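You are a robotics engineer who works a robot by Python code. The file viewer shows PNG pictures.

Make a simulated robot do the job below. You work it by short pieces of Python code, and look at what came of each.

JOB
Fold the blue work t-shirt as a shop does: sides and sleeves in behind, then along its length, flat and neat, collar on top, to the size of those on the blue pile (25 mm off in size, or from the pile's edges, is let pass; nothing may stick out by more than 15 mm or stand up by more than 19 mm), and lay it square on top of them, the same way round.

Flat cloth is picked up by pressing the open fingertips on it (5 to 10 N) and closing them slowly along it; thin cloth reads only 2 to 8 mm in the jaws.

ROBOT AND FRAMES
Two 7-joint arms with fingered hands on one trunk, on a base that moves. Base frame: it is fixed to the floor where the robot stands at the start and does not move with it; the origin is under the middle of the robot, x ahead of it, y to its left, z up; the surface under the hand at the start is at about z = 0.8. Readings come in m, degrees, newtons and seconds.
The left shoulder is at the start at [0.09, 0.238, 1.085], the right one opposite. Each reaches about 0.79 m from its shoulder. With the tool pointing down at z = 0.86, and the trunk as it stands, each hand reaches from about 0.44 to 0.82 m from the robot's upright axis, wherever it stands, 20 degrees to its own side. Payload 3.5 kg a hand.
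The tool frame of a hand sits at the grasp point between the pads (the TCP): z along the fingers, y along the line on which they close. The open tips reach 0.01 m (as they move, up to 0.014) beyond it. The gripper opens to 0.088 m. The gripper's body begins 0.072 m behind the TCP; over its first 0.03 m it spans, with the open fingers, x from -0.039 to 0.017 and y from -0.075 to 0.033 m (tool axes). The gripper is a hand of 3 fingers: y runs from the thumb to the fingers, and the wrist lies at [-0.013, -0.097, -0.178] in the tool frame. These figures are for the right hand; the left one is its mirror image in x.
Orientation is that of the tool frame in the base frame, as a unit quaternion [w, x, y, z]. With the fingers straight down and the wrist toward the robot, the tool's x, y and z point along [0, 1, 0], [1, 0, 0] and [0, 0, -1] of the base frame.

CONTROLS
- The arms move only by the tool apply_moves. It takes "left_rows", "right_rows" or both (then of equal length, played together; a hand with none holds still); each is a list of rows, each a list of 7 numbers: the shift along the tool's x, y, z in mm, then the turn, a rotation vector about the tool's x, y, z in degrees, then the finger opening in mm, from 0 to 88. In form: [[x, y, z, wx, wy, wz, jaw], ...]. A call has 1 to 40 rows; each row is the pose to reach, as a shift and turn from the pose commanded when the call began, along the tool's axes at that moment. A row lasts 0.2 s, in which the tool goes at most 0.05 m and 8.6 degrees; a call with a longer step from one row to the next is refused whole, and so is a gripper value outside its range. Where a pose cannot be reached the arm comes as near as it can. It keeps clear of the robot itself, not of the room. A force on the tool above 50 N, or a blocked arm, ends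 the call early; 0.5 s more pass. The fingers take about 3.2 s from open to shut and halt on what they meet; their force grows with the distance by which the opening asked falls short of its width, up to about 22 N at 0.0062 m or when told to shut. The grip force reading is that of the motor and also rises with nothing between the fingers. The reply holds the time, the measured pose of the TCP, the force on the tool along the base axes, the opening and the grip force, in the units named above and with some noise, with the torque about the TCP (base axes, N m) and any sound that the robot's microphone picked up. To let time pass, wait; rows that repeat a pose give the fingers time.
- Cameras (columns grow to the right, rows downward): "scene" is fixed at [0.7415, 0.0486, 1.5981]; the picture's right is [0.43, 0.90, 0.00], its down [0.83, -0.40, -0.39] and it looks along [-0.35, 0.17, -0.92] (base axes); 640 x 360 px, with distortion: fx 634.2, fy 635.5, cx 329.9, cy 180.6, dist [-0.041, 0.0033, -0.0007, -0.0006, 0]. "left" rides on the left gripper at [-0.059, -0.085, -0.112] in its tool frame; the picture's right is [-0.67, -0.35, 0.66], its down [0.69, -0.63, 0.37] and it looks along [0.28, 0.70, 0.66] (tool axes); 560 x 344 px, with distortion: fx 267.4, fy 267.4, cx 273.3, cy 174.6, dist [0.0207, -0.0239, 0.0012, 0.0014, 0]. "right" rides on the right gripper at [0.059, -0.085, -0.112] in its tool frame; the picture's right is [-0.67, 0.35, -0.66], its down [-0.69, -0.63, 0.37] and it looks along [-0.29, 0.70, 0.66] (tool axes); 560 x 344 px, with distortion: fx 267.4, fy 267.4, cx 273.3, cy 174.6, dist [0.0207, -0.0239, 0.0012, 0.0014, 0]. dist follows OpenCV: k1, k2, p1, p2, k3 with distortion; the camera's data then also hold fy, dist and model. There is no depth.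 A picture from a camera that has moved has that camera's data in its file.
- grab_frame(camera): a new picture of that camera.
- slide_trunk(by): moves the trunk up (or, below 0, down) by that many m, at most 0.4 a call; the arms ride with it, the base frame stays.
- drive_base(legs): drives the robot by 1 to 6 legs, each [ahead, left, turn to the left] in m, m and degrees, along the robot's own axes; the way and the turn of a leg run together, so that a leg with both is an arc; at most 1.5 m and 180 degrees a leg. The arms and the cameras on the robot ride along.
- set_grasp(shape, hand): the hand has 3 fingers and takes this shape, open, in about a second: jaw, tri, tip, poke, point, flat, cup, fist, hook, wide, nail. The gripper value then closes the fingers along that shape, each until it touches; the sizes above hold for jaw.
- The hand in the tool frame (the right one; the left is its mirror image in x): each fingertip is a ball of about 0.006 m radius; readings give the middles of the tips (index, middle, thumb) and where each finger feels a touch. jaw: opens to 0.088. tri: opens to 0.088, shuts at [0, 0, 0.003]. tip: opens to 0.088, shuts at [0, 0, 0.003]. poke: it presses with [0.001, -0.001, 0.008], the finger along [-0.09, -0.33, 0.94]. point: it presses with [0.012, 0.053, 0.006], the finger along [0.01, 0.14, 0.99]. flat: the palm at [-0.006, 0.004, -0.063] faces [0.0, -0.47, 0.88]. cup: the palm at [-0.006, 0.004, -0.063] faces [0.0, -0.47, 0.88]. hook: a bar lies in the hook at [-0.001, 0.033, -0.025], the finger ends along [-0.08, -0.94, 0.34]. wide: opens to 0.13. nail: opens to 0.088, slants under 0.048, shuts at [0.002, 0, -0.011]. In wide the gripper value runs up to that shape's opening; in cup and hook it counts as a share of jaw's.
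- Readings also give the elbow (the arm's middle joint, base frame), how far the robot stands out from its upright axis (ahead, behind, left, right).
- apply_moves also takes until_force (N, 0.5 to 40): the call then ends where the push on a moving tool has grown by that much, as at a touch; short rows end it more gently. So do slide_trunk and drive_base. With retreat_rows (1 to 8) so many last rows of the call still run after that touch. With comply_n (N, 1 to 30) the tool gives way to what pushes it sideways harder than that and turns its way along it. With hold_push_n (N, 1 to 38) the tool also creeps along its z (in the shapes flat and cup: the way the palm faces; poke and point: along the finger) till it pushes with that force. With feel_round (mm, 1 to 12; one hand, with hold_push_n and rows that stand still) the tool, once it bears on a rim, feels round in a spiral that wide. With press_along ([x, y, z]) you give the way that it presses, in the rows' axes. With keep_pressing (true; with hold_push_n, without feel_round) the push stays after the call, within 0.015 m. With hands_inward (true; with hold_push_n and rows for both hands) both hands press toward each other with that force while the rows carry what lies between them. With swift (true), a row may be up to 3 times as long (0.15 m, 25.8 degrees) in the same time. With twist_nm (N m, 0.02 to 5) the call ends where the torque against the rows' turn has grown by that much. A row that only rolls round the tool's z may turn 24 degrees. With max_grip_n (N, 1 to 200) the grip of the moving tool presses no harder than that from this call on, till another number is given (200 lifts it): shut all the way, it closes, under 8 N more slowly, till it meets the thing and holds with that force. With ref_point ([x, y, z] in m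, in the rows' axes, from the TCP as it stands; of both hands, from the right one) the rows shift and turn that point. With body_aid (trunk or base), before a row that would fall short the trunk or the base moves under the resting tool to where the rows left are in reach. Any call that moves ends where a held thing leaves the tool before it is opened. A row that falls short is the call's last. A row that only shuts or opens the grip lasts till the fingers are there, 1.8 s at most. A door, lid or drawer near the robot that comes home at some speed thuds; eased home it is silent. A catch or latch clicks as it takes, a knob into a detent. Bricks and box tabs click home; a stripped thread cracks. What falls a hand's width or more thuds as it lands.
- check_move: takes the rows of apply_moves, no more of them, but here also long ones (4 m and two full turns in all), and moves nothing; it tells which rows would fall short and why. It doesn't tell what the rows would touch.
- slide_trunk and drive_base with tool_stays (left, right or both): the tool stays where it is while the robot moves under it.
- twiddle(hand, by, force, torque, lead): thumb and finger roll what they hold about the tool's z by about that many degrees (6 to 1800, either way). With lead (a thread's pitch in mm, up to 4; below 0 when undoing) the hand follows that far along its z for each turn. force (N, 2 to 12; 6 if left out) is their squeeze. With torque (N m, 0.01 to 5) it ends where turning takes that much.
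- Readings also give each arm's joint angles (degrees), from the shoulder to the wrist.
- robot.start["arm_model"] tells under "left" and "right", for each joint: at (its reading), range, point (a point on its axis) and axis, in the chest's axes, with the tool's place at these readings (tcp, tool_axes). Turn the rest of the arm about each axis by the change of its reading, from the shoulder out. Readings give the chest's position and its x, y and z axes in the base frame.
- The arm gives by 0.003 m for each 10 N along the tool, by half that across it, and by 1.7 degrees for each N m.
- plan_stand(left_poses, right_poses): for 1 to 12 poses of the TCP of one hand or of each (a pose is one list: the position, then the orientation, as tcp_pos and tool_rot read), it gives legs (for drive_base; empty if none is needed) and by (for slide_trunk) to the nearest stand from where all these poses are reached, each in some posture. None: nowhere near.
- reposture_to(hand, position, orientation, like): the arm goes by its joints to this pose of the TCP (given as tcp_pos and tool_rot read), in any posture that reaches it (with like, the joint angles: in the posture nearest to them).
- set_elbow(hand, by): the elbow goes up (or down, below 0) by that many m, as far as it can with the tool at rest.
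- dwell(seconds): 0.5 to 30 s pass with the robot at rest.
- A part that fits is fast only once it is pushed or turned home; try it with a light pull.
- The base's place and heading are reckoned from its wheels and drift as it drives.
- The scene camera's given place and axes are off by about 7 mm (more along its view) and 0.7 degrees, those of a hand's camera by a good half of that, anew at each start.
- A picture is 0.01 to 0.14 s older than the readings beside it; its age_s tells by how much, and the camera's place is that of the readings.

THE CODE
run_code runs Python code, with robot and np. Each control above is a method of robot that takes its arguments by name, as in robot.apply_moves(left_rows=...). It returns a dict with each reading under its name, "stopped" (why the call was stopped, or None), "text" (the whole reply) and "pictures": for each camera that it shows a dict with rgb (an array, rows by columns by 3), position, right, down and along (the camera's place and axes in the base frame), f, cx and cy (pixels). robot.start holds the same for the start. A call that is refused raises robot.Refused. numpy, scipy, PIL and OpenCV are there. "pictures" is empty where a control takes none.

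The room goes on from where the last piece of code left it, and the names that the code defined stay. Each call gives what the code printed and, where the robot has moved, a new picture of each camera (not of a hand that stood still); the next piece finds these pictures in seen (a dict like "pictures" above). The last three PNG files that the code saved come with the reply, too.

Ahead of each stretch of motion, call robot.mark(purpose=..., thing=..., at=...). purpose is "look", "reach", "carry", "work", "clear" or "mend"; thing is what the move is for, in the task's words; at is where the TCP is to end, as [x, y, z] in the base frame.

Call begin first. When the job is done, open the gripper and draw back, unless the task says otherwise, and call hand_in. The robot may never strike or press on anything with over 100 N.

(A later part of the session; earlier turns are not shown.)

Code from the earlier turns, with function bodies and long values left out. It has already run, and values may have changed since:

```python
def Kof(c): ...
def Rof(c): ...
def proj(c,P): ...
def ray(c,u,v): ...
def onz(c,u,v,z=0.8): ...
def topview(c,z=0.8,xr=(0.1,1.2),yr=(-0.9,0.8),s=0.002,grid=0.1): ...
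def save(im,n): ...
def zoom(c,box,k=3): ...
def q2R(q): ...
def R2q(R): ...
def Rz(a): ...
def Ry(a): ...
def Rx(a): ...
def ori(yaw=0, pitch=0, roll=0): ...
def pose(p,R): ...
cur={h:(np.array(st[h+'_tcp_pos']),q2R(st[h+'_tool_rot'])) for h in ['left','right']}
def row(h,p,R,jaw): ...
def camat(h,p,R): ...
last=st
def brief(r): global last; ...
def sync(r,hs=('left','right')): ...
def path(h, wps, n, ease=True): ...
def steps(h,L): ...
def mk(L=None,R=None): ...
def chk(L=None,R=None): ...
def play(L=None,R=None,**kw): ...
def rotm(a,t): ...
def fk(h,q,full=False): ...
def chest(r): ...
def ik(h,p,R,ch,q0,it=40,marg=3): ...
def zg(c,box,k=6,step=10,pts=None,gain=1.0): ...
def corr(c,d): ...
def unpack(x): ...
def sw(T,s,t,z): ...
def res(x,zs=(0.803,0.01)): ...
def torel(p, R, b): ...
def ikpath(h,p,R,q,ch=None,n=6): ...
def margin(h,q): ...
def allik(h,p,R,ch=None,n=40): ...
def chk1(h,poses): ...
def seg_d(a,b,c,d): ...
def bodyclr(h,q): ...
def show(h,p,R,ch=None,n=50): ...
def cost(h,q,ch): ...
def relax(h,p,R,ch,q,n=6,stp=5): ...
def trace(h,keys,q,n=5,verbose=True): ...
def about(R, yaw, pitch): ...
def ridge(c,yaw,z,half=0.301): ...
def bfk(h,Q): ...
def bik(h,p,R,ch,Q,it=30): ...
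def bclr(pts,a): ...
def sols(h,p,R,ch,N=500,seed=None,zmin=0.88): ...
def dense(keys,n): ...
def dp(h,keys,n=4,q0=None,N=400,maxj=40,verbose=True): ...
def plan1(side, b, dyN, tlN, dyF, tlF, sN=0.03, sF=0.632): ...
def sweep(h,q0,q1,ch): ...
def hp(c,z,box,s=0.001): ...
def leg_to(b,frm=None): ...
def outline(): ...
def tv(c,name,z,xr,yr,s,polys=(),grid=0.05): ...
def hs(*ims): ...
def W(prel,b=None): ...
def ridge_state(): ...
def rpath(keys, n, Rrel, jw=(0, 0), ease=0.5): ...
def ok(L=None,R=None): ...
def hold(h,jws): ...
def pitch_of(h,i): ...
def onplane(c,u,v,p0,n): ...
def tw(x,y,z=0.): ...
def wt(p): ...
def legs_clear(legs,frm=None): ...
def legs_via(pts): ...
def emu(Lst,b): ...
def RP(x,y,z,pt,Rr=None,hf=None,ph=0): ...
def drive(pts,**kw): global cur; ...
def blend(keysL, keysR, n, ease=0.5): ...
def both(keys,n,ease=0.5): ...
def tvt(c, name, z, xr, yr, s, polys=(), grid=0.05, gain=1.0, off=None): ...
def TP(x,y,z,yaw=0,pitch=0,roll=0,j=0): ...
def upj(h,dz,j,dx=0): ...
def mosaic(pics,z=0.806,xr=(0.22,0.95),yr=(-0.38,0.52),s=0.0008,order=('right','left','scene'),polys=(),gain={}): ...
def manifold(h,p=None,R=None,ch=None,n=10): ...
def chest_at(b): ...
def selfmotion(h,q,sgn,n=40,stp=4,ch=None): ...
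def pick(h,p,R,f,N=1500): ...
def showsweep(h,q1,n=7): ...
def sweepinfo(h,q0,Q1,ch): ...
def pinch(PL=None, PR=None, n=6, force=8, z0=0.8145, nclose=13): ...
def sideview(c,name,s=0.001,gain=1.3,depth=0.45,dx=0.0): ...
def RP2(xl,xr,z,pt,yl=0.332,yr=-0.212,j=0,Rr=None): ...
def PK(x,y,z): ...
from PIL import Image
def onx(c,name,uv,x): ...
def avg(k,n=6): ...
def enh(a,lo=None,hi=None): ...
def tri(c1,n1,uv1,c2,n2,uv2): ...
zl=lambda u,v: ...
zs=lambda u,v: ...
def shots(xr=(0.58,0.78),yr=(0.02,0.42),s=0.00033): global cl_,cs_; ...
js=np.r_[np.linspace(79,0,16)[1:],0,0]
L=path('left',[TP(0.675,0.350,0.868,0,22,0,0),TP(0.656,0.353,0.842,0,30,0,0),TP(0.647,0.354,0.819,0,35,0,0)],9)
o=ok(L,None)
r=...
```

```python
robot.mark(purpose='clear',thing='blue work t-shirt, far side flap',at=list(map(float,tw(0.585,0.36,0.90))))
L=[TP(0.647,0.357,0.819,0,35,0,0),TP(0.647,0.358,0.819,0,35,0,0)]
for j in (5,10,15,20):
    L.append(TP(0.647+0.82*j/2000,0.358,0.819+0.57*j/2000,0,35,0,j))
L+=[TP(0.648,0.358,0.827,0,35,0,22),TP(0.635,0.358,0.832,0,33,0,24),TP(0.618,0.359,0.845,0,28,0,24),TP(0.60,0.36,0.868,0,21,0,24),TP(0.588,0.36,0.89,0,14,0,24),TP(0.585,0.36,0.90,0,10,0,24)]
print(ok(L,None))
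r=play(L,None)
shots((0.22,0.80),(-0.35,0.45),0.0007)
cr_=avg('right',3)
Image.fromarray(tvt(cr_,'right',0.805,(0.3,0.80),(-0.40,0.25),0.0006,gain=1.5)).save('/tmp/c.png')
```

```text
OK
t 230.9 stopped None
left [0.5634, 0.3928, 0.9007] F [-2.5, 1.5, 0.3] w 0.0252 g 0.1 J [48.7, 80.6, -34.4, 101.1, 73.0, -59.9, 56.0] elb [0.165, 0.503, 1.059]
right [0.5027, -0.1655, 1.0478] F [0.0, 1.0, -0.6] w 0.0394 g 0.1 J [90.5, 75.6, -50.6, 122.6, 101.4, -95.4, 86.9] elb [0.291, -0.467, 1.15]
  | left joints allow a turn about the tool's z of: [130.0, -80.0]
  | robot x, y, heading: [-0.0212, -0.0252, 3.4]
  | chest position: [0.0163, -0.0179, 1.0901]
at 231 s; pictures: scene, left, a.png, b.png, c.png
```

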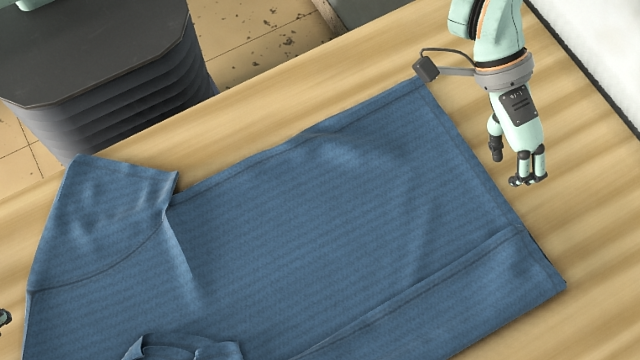

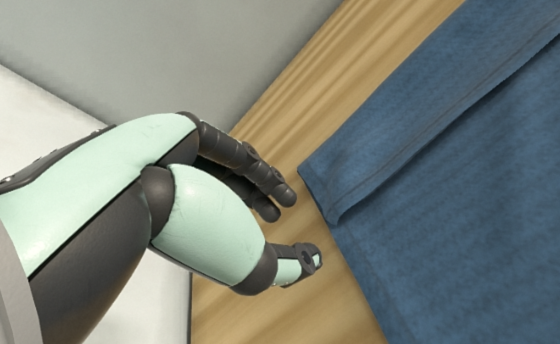

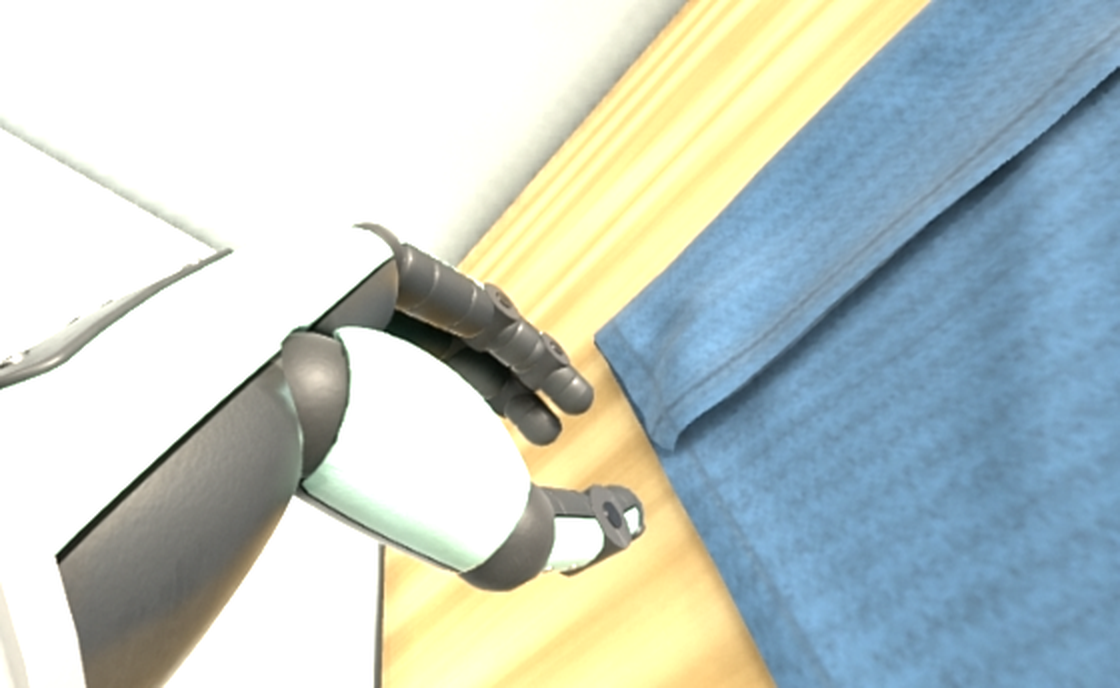

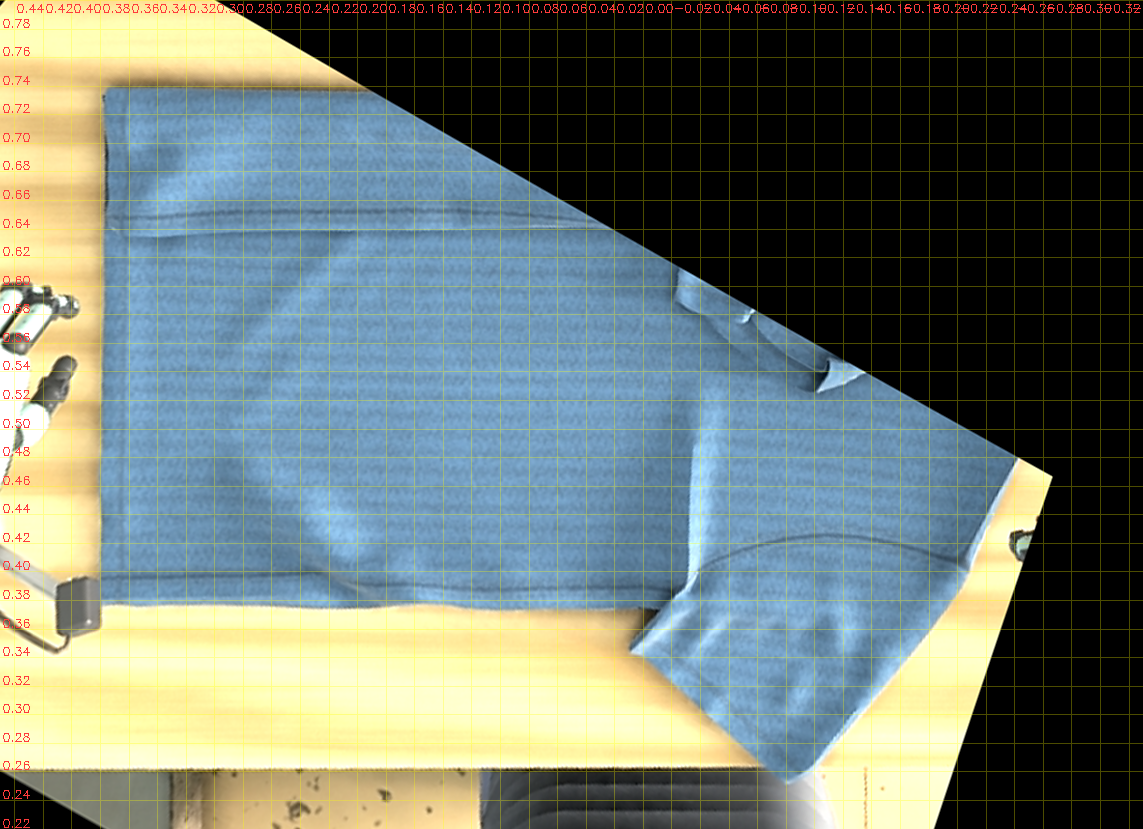

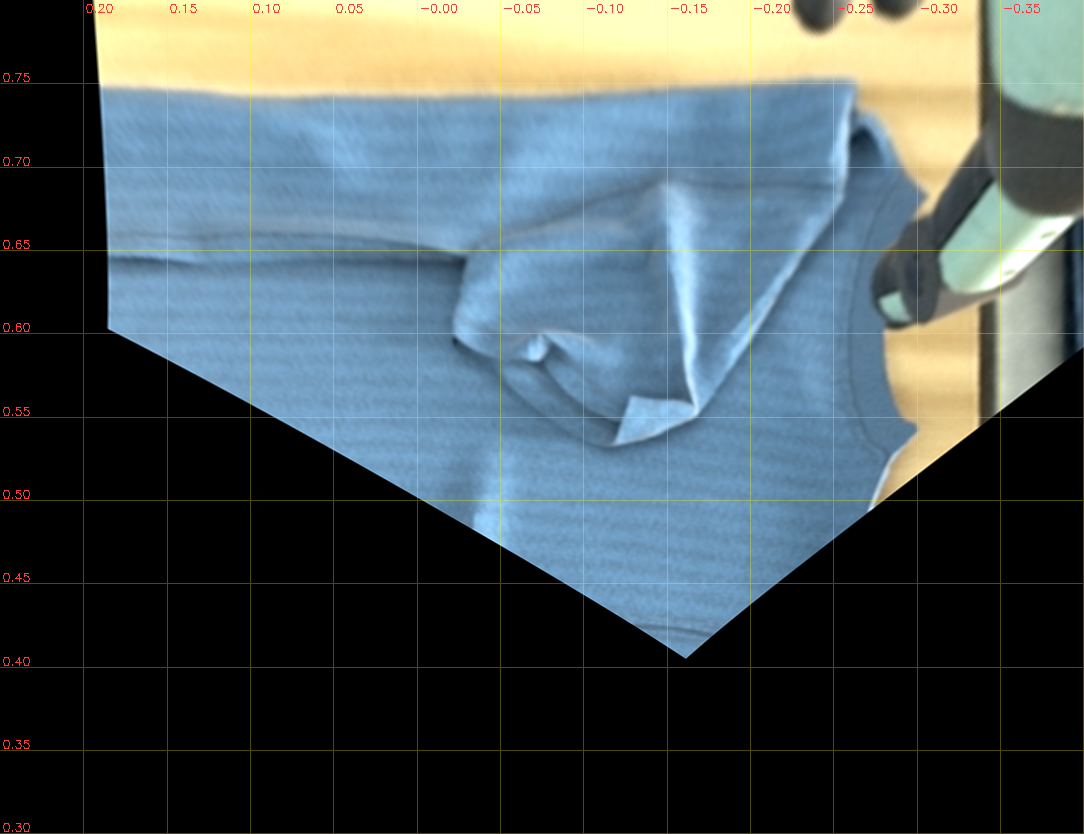

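```python
B1=(-0.17,-0.045,3.2); B2=(0.0,-0.045,3.2)
PL=TP(0.393,0.361,0.845,0,0.5,0,24); PR=TP(0.292,-0.102,0.845,0,0.5,0,24)
for h,P,b in [('left',TP(0.393,0.361,0.81),B1),('right',TP(0.292,-0.102,0.81),B1),('left',TP(0.465,0.361,0.87),B2),('right',TP(0.465,-0.125,1.0),B2),('left',TP(0.525,0.361,0.82,0,-25),B2),('right',TP(0.655,-0.128,0.825,0,-25),B2)]:
    print(h,b); manifold(h,P[0],P[1],ch=chest_at(b),n=6)
robot.mark(purpose='reach',thing='blue work t-shirt, near hem corner and near sleeve',at=list(map(float,tw(0.393,0.361,0.812))))
r=drive([B1])
L=path('left',[PL],11); R=path('right',[PR],11)
o=ok(L,R); print(o,steps('left',L),steps('right',R))
if o=='OK': r=play(L,R)
def tips(h):
    p,Rm=cur[h]; return [wt(p+Rm@np.array(t))[None] for t in last[h+'_fingertips']]
cl_=avg('left',3); cr_=avg('right',3); cs_=avg('scene',3)
a=tvt(cl_,'left',0.804,(0.33,0.48),(0.25,0.42),0.0003,polys=tips('left'),gain=1.5,grid=0.02)
b=tvt(cr_,'right',0.804,(0.22,0.37),(-0.18,0.0),0.0003,polys=tips('right'),gain=1.5,grid=0.02)
Image.fromarray(np.hstack([a[:495],b[:495]])).save('/tmp/a.png')
Image.fromarray(tvt(cs_,'scene',0.804,(0.22,0.8),(-0.35,0.45),0.0007,polys=tips('left')+tips('right'),gain=1.3)).save('/tmp/b.png')
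```

```text
left (-0.17, -0.045, 3.2)
   [ 118.   77. -146.   99.   48.  -16.   92.] [0.08 0.43 1.2 ] 1
   [ 81.  87. -93. 100.  70. -37.  63.] [0.04 0.47 1.13] 44
   [ 47.  81. -46.  99.  74. -54.  55.] [0.01 0.48 1.05] 45
   [ 33.  69. -20.  98.  73. -70.  49.] [-0.    0.47  0.98] 46
   [ 29.  52.  -2.  98.  69. -86.  42.] [0.   0.43 0.91] 46
   [  38.   15.   32.   99.   51. -114.   19.] [0.06 0.28 0.84] 38
right (-0.17, -0.045, 3.2)
   [ 139.   19. -145.  122.   51.  -46.  170.] [ 0.18 -0.18  1.26] 2
   [ 112.   42. -115.  123.   65.  -78.  145.] [ 0.23 -0.32  1.17] 21
   [ 91.  47. -91. 123.  68. -96. 135.] [ 0.22 -0.38  1.08] 21
   [  71.   44.  -69.  123.   68. -112.  126.] [ 0.2  -0.39  0.99] 21
   [  51.   32.  -48.  122.   64. -128.  114.] [ 0.14 -0.37  0.89] 22
   [  28.   -5.  -20.  121.   29. -129.   66.] [ 0.02 -0.22  0.8 ] 18
left (0.0, -0.045, 3.2)
   [-22. 146.  -8. 118.  -5. -10. 152.] [0.18 0.39 1.29] 1
   [-32. 116.  22. 117.  74. -35.  66.] [0.11 0.48 1.19] 27
   [  5.  96.  -3. 120.  79. -57.  59.] [0.09 0.5  1.11] 24
   [  7.  77.   8. 120.  82. -78.  55.] [0.08 0.5  1.01] 24
   [  13.   56.   16.  121.   83. -102.   52.] [0.1  0.45 0.92] 23
   [  33.   16.   39.  122.   81. -149.   43.] [0.2  0.29 0.82] 15
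right (0.0, -0.045, 3.2)
   [ 168.   38. -145.  125.   96.  -33.  115.] [ 0.24 -0.26  1.39] 2
   [ 145.   56. -117.  126.   97.  -68.  120.] [ 0.31 -0.36  1.32] 18
   [123.  61. -91. 127. 100. -90. 123.] [ 0.35 -0.4   1.24] 17
   [ 105.   58.  -70.  127.  104. -110.  127.] [ 0.37 -0.4   1.17] 17
   [  90.   51.  -52.  126.  109. -131.  133.] [ 0.38 -0.39  1.1 ] 18
   [  79.   40.  -37.  125.  124. -162.  148.] [ 0.39 -0.36  1.03] 2
left (0.0, -0.045, 3.2)
   [ 121.   72. -146.   88.  133.  -40.   25.] [0.27 0.41 1.21] 1
   [ 91.  83. -99.  89. 114. -62.  41.] [0.23 0.46 1.14] 48
   [ 61.  79. -55.  88. 106. -82.  48.] [0.22 0.47 1.07] 56
   [  46.   69.  -27.   87.  101. -100.   52.] [0.21 0.46 1.01] 57
   [  40.   53.   -5.   87.   94. -122.   55.] [0.22 0.43 0.94] 42
   [  47.   20.   31.   88.   73. -157.   48.] [0.27 0.3  0.87] 7
right (0.0, -0.045, 3.2)
   [ 113.   18. -138.   41.  163.  -61.   43.] [ 0.4  -0.21  1.13] 1
   [ 104.   24. -106.   41.  130.  -73.   56.] [ 0.41 -0.24  1.1 ] 34
   [ 96.  25. -83.  41. 112. -83.  61.] [ 0.41 -0.26  1.07] 39
   [ 89.  23. -62.  41.  97. -93.  63.] [ 0.41 -0.26  1.04] 39
   [  83.   17.  -39.   41.   79. -103.   63.] [ 0.4  -0.24  1.02] 39
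   [  79.    1.    9.   40.   36. -113.   51.] [ 0.38 -0.19  0.99] 24
t 232.9 stopped None
left [0.4159, 0.3709, 0.9] F [-1.9, -0.2, 3.0] w 0.0252 g 0.0 J [48.7, 80.5, -34.4, 101.1, 72.9, -59.9, 56.0] elb [0.018, 0.483, 1.059]
right [0.3528, -0.187, 1.0478] F [-0.3, -1.4, -0.5] w 0.0394 g 0.1 J [90.5, 75.6, -50.6, 122.5, 101.3, -95.4, 86.9] elb [0.14, -0.487, 1.15]
  | robot x, y, heading: [-0.1658, -0.0382, 2.9]
  | chest position: [-0.1333, -0.0371, 1.0901]
OK (np.float64(0.008101902230784525), np.float64(1.086170831262207)) (np.float64(0.026497766330601465), np.float64(1.4012020839779187))
t 236.2 stopped None
left [0.372, 0.3822, 0.8451] F [-1.6, 0.0, 2.7] w 0.0252 g 0.2 J [44.0, 82.6, -37.1, 102.5, 77.8, -61.3, 54.9] elb [0.002, 0.488, 1.058]
right [0.2976, -0.0845, 0.845] F [1.1, -1.4, 0.7] w 0.0252 g 0.1 J [81.3, 47.9, -74.4, 126.5, 75.1, -110.7, 131.3] elb [0.209, -0.391, 1.044]
  | left joints allow a turn about the tool's z of: [140.0, -80.0]
  | right joints allow a turn about the tool's z of: [30.0, -190.0]
  | robot x, y, heading: [-0.1656, -0.0382, 2.9]
  | chest position: [-0.1331, -0.0365, 1.0902]
at 236 s; pictures: scene, right, left, a.png, b.png
```

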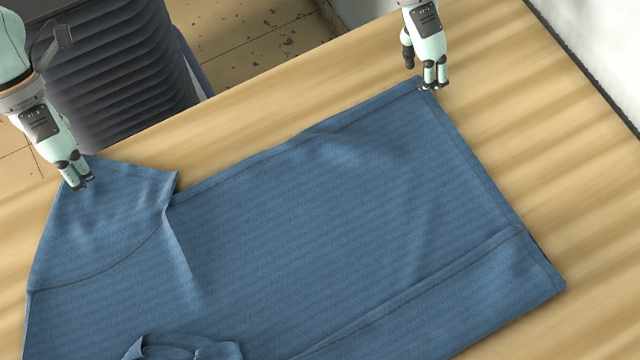

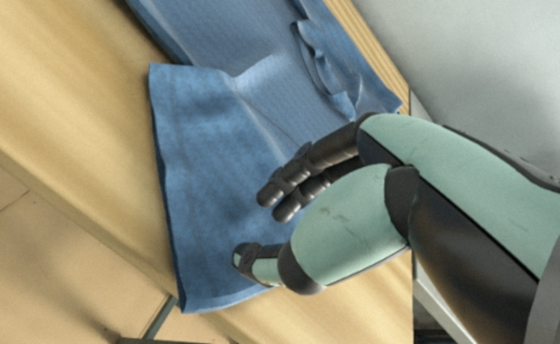

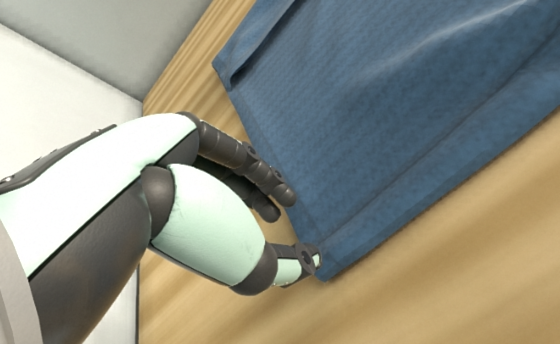

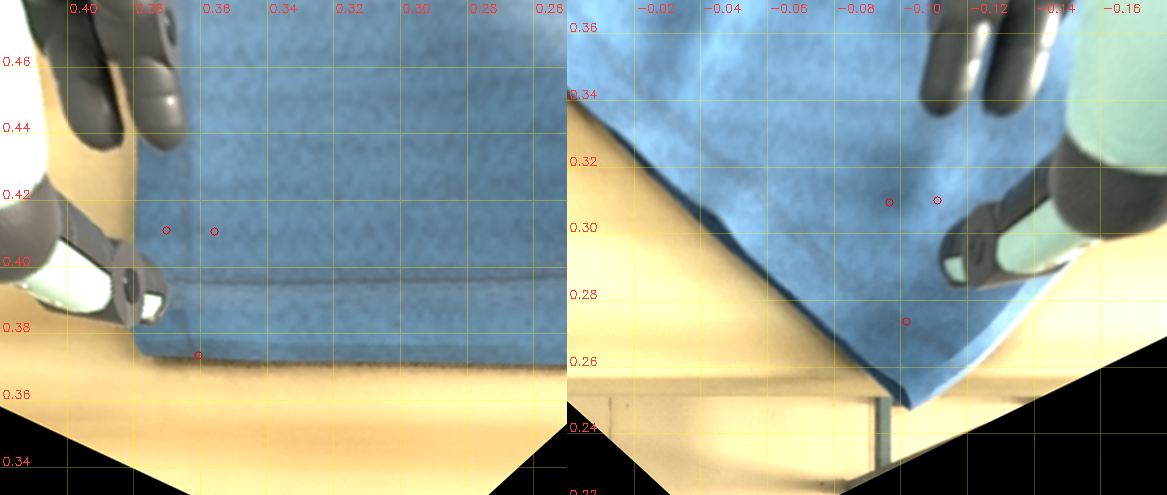

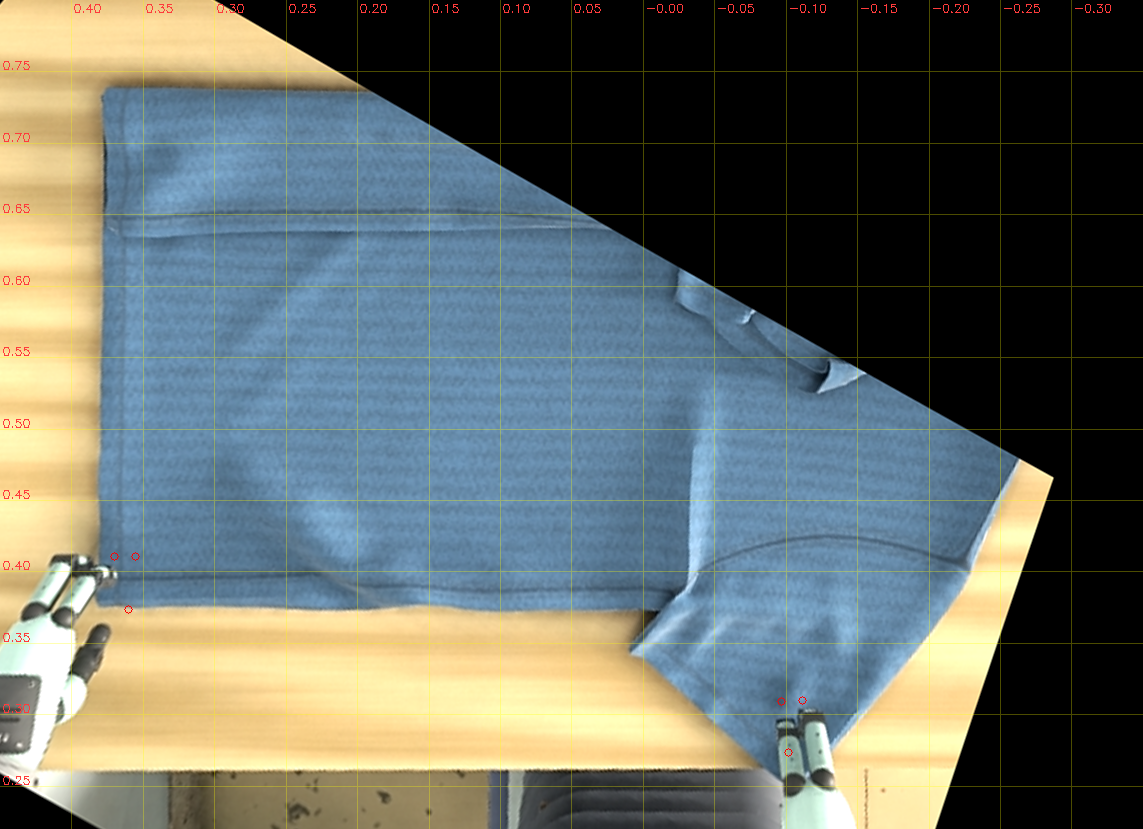

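```python
zs_=[0.838,0.830,0.823,0.8175,0.8145,0.8145,0.8145,0.8145,0.8145]
L=[TP(0.393+0.001*min(1,(i+1)/3),0.360,z,0,0.5,0,24) for i,z in enumerate(zs_)]
R=[TP(0.292-0.0075*min(1,(i+1)/3),-0.102,z,0,0.0,0,24) for i,z in enumerate(zs_)]
r=play(L,R,hold_push_n=8)
print(wt(cur['left'][0]),wt(cur['right'][0]))
```

```text
t 238.5 stopped None
left [0.3723, 0.381, 0.8166] F [-0.8, 0.2, 4.1] w 0.0252 g 0.0 J [42.0, 79.8, -38.0, 100.9, 73.3, -58.8, 54.9] elb [0.004, 0.486, 1.042]
right [0.2904, -0.085, 0.8113] F [1.1, -1.2, 7.4] w 0.0187 g 1.3 J [76.9, 46.5, -76.6, 125.6, 68.6, -108.7, 131.0] elb [0.203, -0.391, 1.019]
  | left joints allow a turn about the tool's z of: [130.0, -80.0]
  | right joints allow a turn about the tool's z of: [20.0, -320.0]
  | robot x, y, heading: [-0.1656, -0.0382, 2.9]
  | chest position: [-0.1337, -0.0363, 1.0902]
[0.39330117 0.3592805  0.8166    ] [ 0.28511405 -0.10132688  0.8113    ]
at 238 s; pictures: scene, right, left
```

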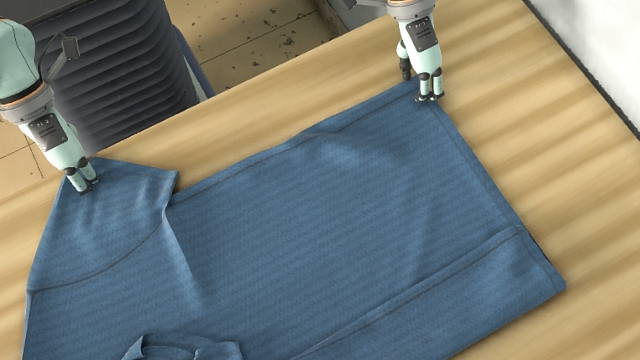

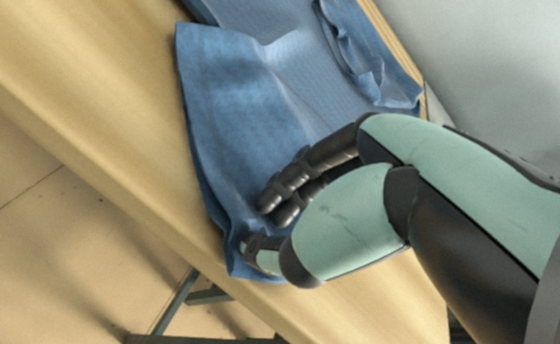

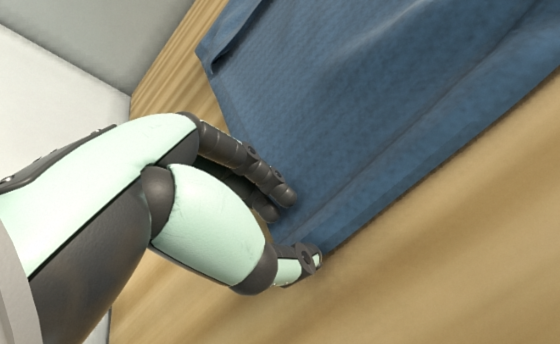

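```python
js=[24,24,24,24,20,16,12,8,4,0,0,0]
L=[TP(0.394,0.360,z,0,0.5,0,j) for z,j in zip([0.813]+[0.812]*11,js)]
R=hold('right',js)
r=play(L,R,hold_push_n=8.5)
print(wt(cur['left'][0]),wt(cur['right'][0]))
def hands(gl=1.7,gr=1.3):
    global cl_,cr_,cs_
    cl_=avg('left',3); cr_=avg('right',3); cs_=avg('scene',3)
    a=np.clip(cl_['rgb']*gl,0,255).astype(np.uint8); b=np.clip(cr_['rgb']*gr,0,255).astype(np.uint8)
    Image.fromarray(np.vstack([a,b])).resize((1008,1238),Image.LANCZOS).save('/tmp/a.png')
hands()
```

```text
t 242.9 stopped stopped in row 12 (right hand): the held thing left the tool; the commanded pose is now the measured one
left [0.3739, 0.3818, 0.8111] F [-1.0, 0.2, 4.8] w 0.002 g 21.9 J [41.9, 78.9, -38.1, 99.8, 73.0, -58.2, 54.8] elb [0.006, 0.484, 1.037]
right [0.291, -0.0846, 0.8118] F [-0.2, 0.4, 6.2] w 0.0 g 0.0 J [76.9, 46.4, -76.5, 125.4, 68.4, -108.7, 130.9] elb [0.203, -0.391, 1.019]
  | left joints allow a turn about the tool's z of: [120.0, -80.0]
  | right joints allow a turn about the tool's z of: [20.0, -320.0]
  | robot x, y, heading: [-0.1656, -0.0381, 2.9]
  | chest position: [-0.1343, -0.0365, 1.0902]
  | stopped in row 12 (right hand): the held thing left the tool; the commanded pose is now the measured one
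[0.39494395 0.35998851 0.8111    ] [ 0.28573577 -0.10096154  0.8118    ]
at 243 s; pictures: scene, right, left, a.png
```

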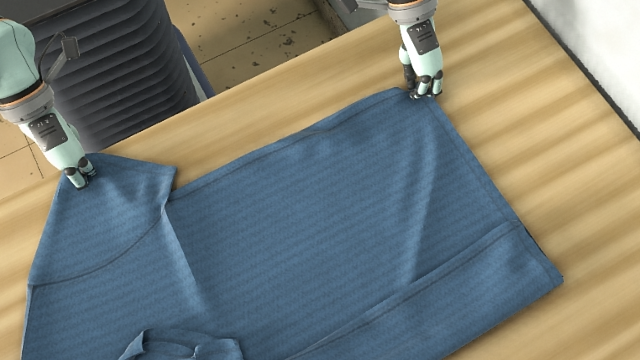

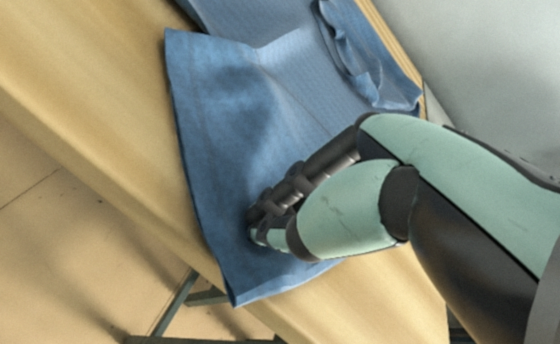

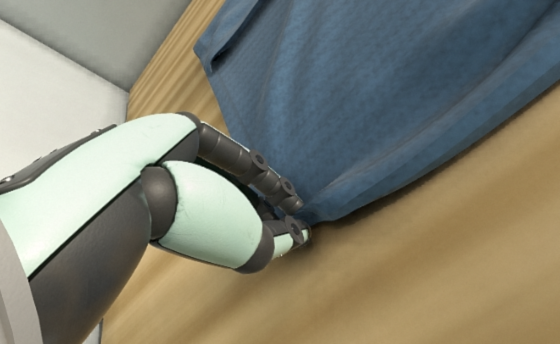

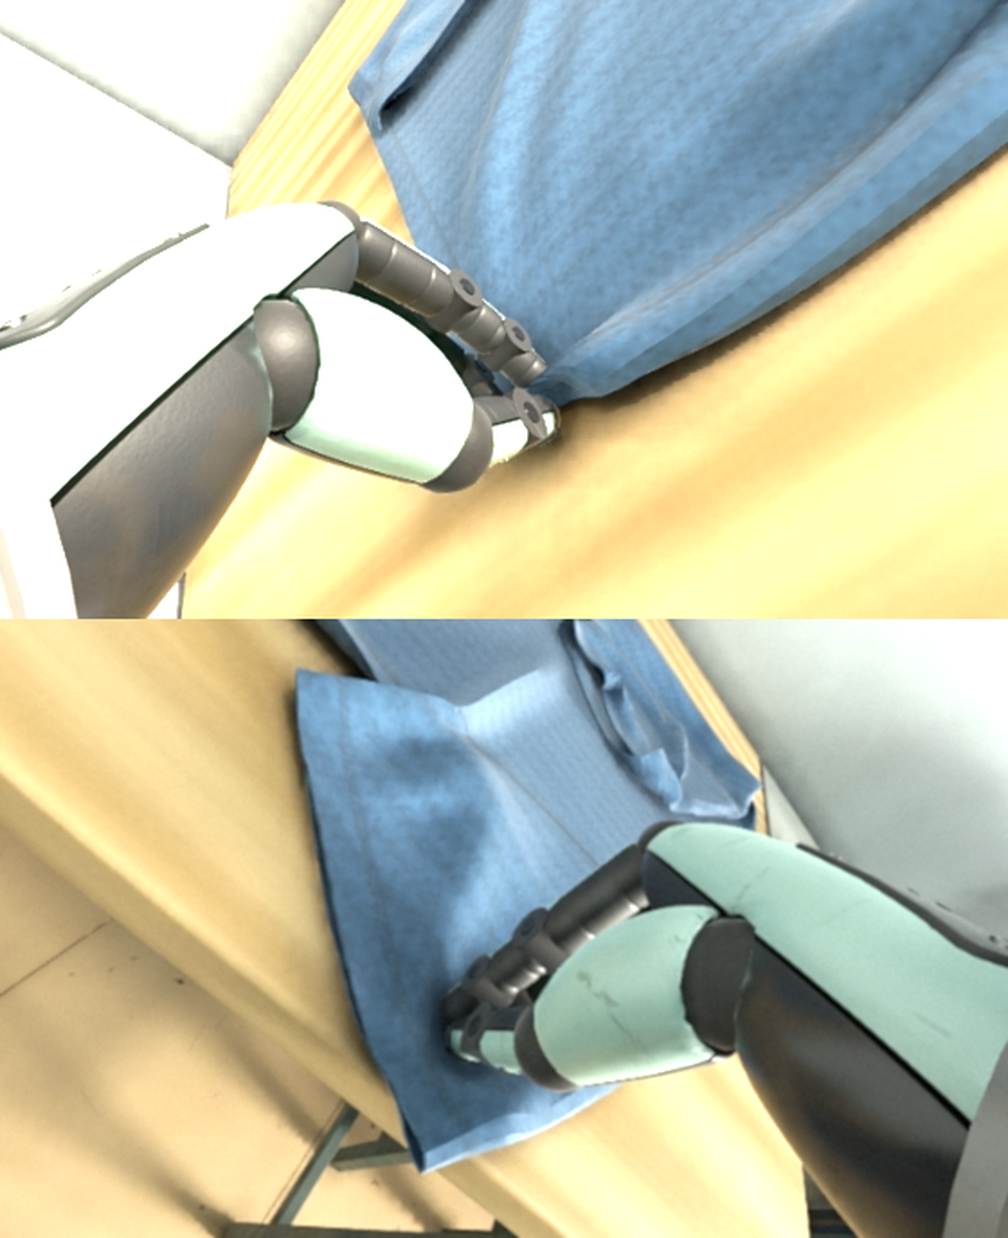

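```python
robot.mark(purpose='mend',thing='blue work t-shirt, near sleeve tip',at=list(map(float,tw(0.305,-0.104,0.812))))
R=[TP(0.286,-0.101,0.822,0,0,0,0)]+[TP(0.286+0.007*t,-0.101-0.003*t,0.826,0,0,0,44*t) for t in np.linspace(0.125,1,8)]
R+=[TP(0.293,-0.104,0.822,0,0.5,0,44)]
r=play(None,R)
R=[TP(0.293,-0.104,z,0,0.5,0,44) for z in (0.817,0.814,0.813,0.813,0.813,0.813)]
r=play(None,R,hold_push_n=8)
z=cur['right'][0][2]; w=last['right_width']*1000
js=list(np.linspace(44,0,13)[1:])+[0,0]
R=[TP(0.293+0.013*(1-j/44),-0.104,z,0,0.5,0,j) for j in js]
if last['right_force'][2]>5.5 and z<0.8135:
    r=play(None,R,hold_push_n=8)
hands()
```

```text
t 246.9 stopped None
left [0.3742, 0.3813, 0.8111] F [-1.3, -0.2, 5.3] w 0.002 g 21.6 J [41.8, 79.0, -38.1, 99.9, 73.0, -58.2, 54.8] elb [0.005, 0.4851, 1.038]
right [0.2985, -0.0876, 0.8204] F [0.6, -0.5, 0.4] w 0.0422 g 0.0 J [77.8, 47.1, -75.4, 124.9, 70.2, -108.7, 130.1] elb [0.204, -0.393, 1.026]
  | right joints allow a turn about the tool's z of: [30.0, -320.0]
  | robot x, y, heading: [-0.1656, -0.0382, 2.9]
  | chest position: [-0.1336, -0.0369, 1.0902]
t 248.3 stopped None
left [0.3739, 0.3813, 0.811] F [-1.7, -0.4, 6.1] w 0.002 g 22.5 J [41.9, 78.9, -38.2, 99.8, 73.0, -58.2, 54.7] elb [0.006, 0.484, 1.037]
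right [0.2983, -0.0874, 0.8118] F [0.6, -2.5, 6.7] w 0.0442 g 0.0 J [76.7, 46.6, -75.8, 124.1, 68.5, -107.8, 129.4] elb [0.202, -0.392, 1.019]
  | right joints allow a turn about the tool's z of: [30.0, -320.0]
  | robot x, y, heading: [-0.1656, -0.0382, 2.9]
  | chest position: [-0.1345, -0.0369, 1.0902]
t 251.6 stopped None
left [0.3739, 0.3812, 0.8111] F [-0.6, 0.1, 5.7] w 0.002 g 22.0 J [41.9, 78.8, -38.2, 99.7, 72.9, -58.2, 54.7] elb [0.006, 0.484, 1.037]
right [0.312, -0.0874, 0.8106] F [0.2, -3.7, 9.8] w 0.0075 g 22.1 J [76.5, 46.7, -75.2, 121.5, 67.0, -104.8, 125.7] elb [0.202, -0.393, 1.019]
  | right joints allow a turn about the tool's z of: [30.0, -320.0]
  | robot x, y, heading: [-0.1656, -0.0382, 2.9]
  | chest position: [-0.1347, -0.0371, 1.0903]
at 252 s; pictures: scene, right, a.png
```

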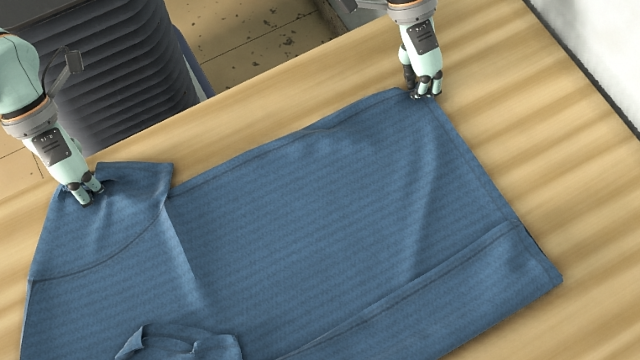

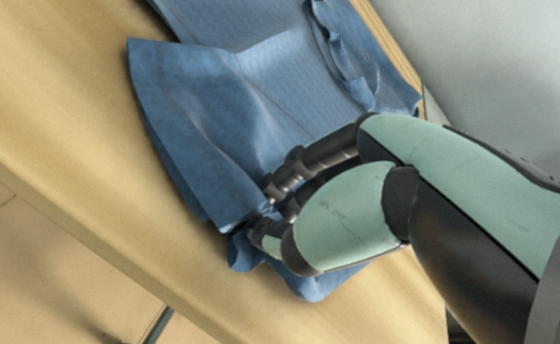

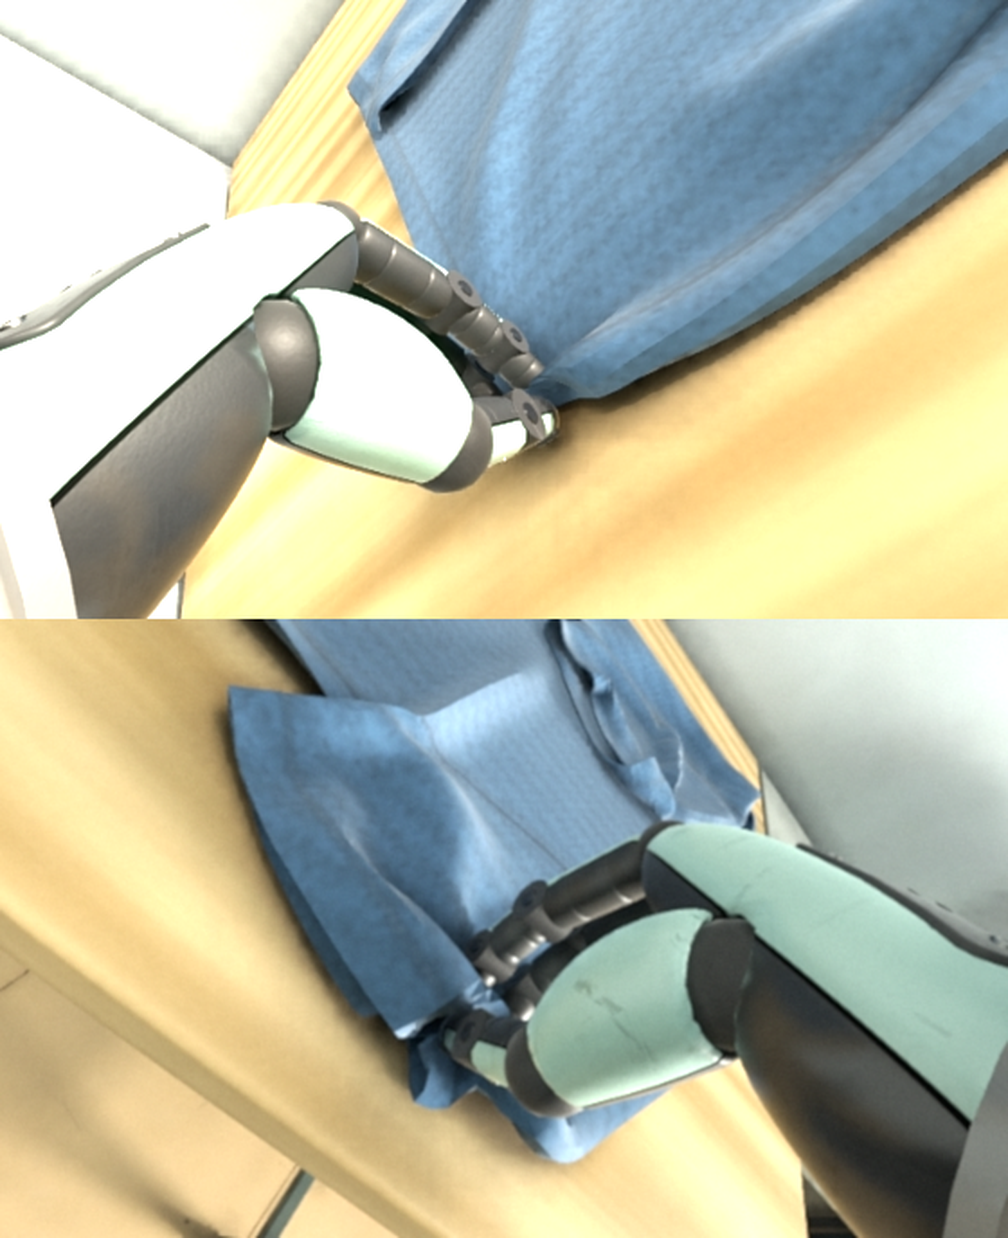

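```python
Image.fromarray(tvt(cs_,'scene',0.804,(0.22,0.8),(-0.35,0.45),0.0007,polys=tips('left')+tips('right'),gain=1.3)).save('/tmp/b.png')
print(wt(cur['left'][0]),wt(cur['right'][0]))
```

```text
[0.39494395 0.35998851 0.8111    ] [ 0.30654325 -0.10494758  0.8106    ]
at 252 s; pictures: b.png
```

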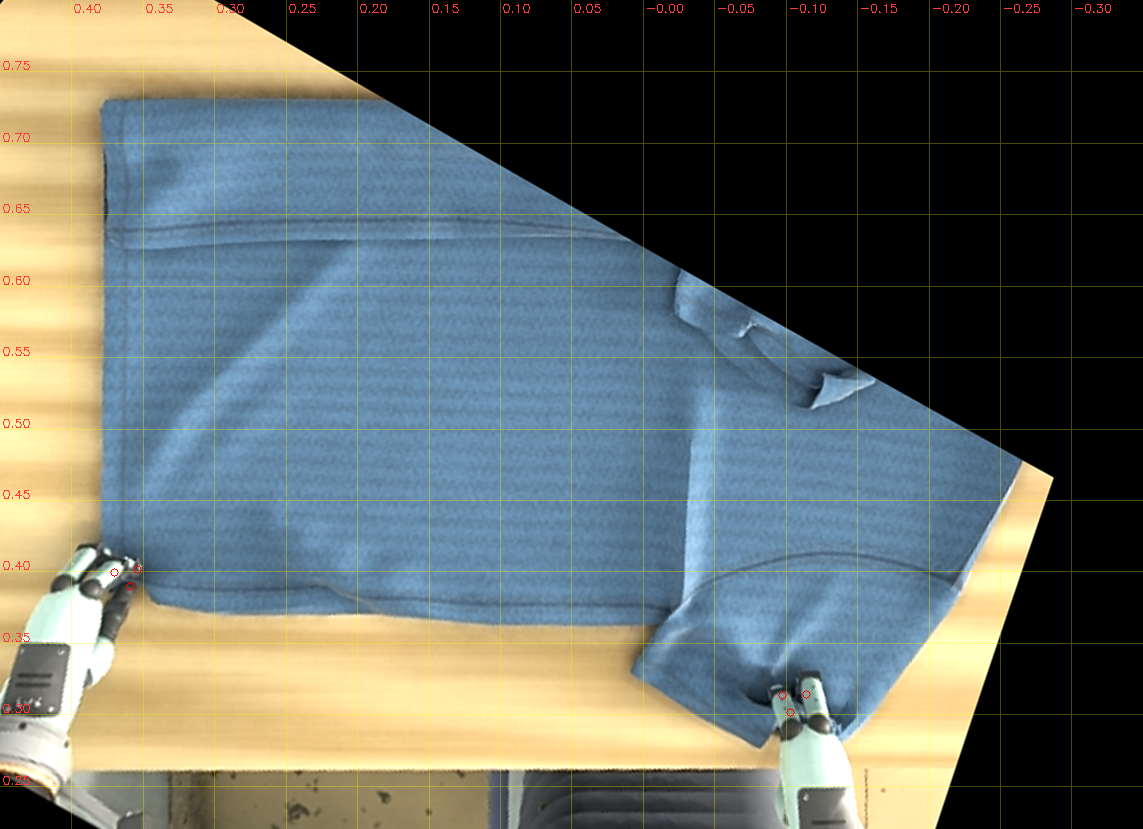

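```python
robot.mark(purpose='work',thing='blue work t-shirt, near side and sleeve folded in',at=list(map(float,tw(0.61,-0.125,0.825))))
XF=0.459
def arcp(th,yr,k=1.0,pt=0):
    c,s=np.cos(np.radians(th)),np.sin(np.radians(th))
    return TP(XF-0.065*k*c,0.361,0.811+0.063*k*s,0,pt,0,0),TP(XF-0.153*k*c,yr,0.811+0.153*k*s,0,pt,0,0)
keys=[arcp(8,-0.110,1.0),arcp(25,-0.120,0.97,3),arcp(50,-0.126,0.95,5),arcp(75,-0.128,0.97,3),arcp(98,-0.128,0.99,0)]
L,R=both(keys,18)
o=ok(L,R); print(o,steps('right',R))
if o=='OK': r=play(L,R)
hands()
Image.fromarray(tvt(cs_,'scene',0.804,(0.22,0.8),(-0.35,0.45),0.0007,gain=1.3)).save('/tmp/b.png')
```

```text
OK (np.float64(0.018906884967573312), np.float64(0.9217987865668262))
t 255.9 stopped None
left [0.4472, 0.387, 0.8713] F [-0.9, 0.9, 2.8] w 0.002 g 21.7 J [58.1, 71.2, -39.3, 83.4, 83.8, -69.1, 44.7] elb [0.065, 0.457, 1.042]
right [0.4867, -0.1, 0.9563] F [-1.3, -1.5, 0.3] w 0.0017 g 22.0 J [92.3, 43.8, -61.2, 83.9, 84.7, -95.0, 87.7] elb [0.227, -0.354, 1.095]
  | left joints allow a turn about the tool's z of: [70.0, -120.0]
  | right joints allow a turn about the tool's z of: [80.0, -100.0]
  | robot x, y, heading: [-0.1656, -0.0382, 2.9]
  | chest position: [-0.1321, -0.0366, 1.0901]
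at 257 s; pictures: scene, right, left, a.png, b.png
```

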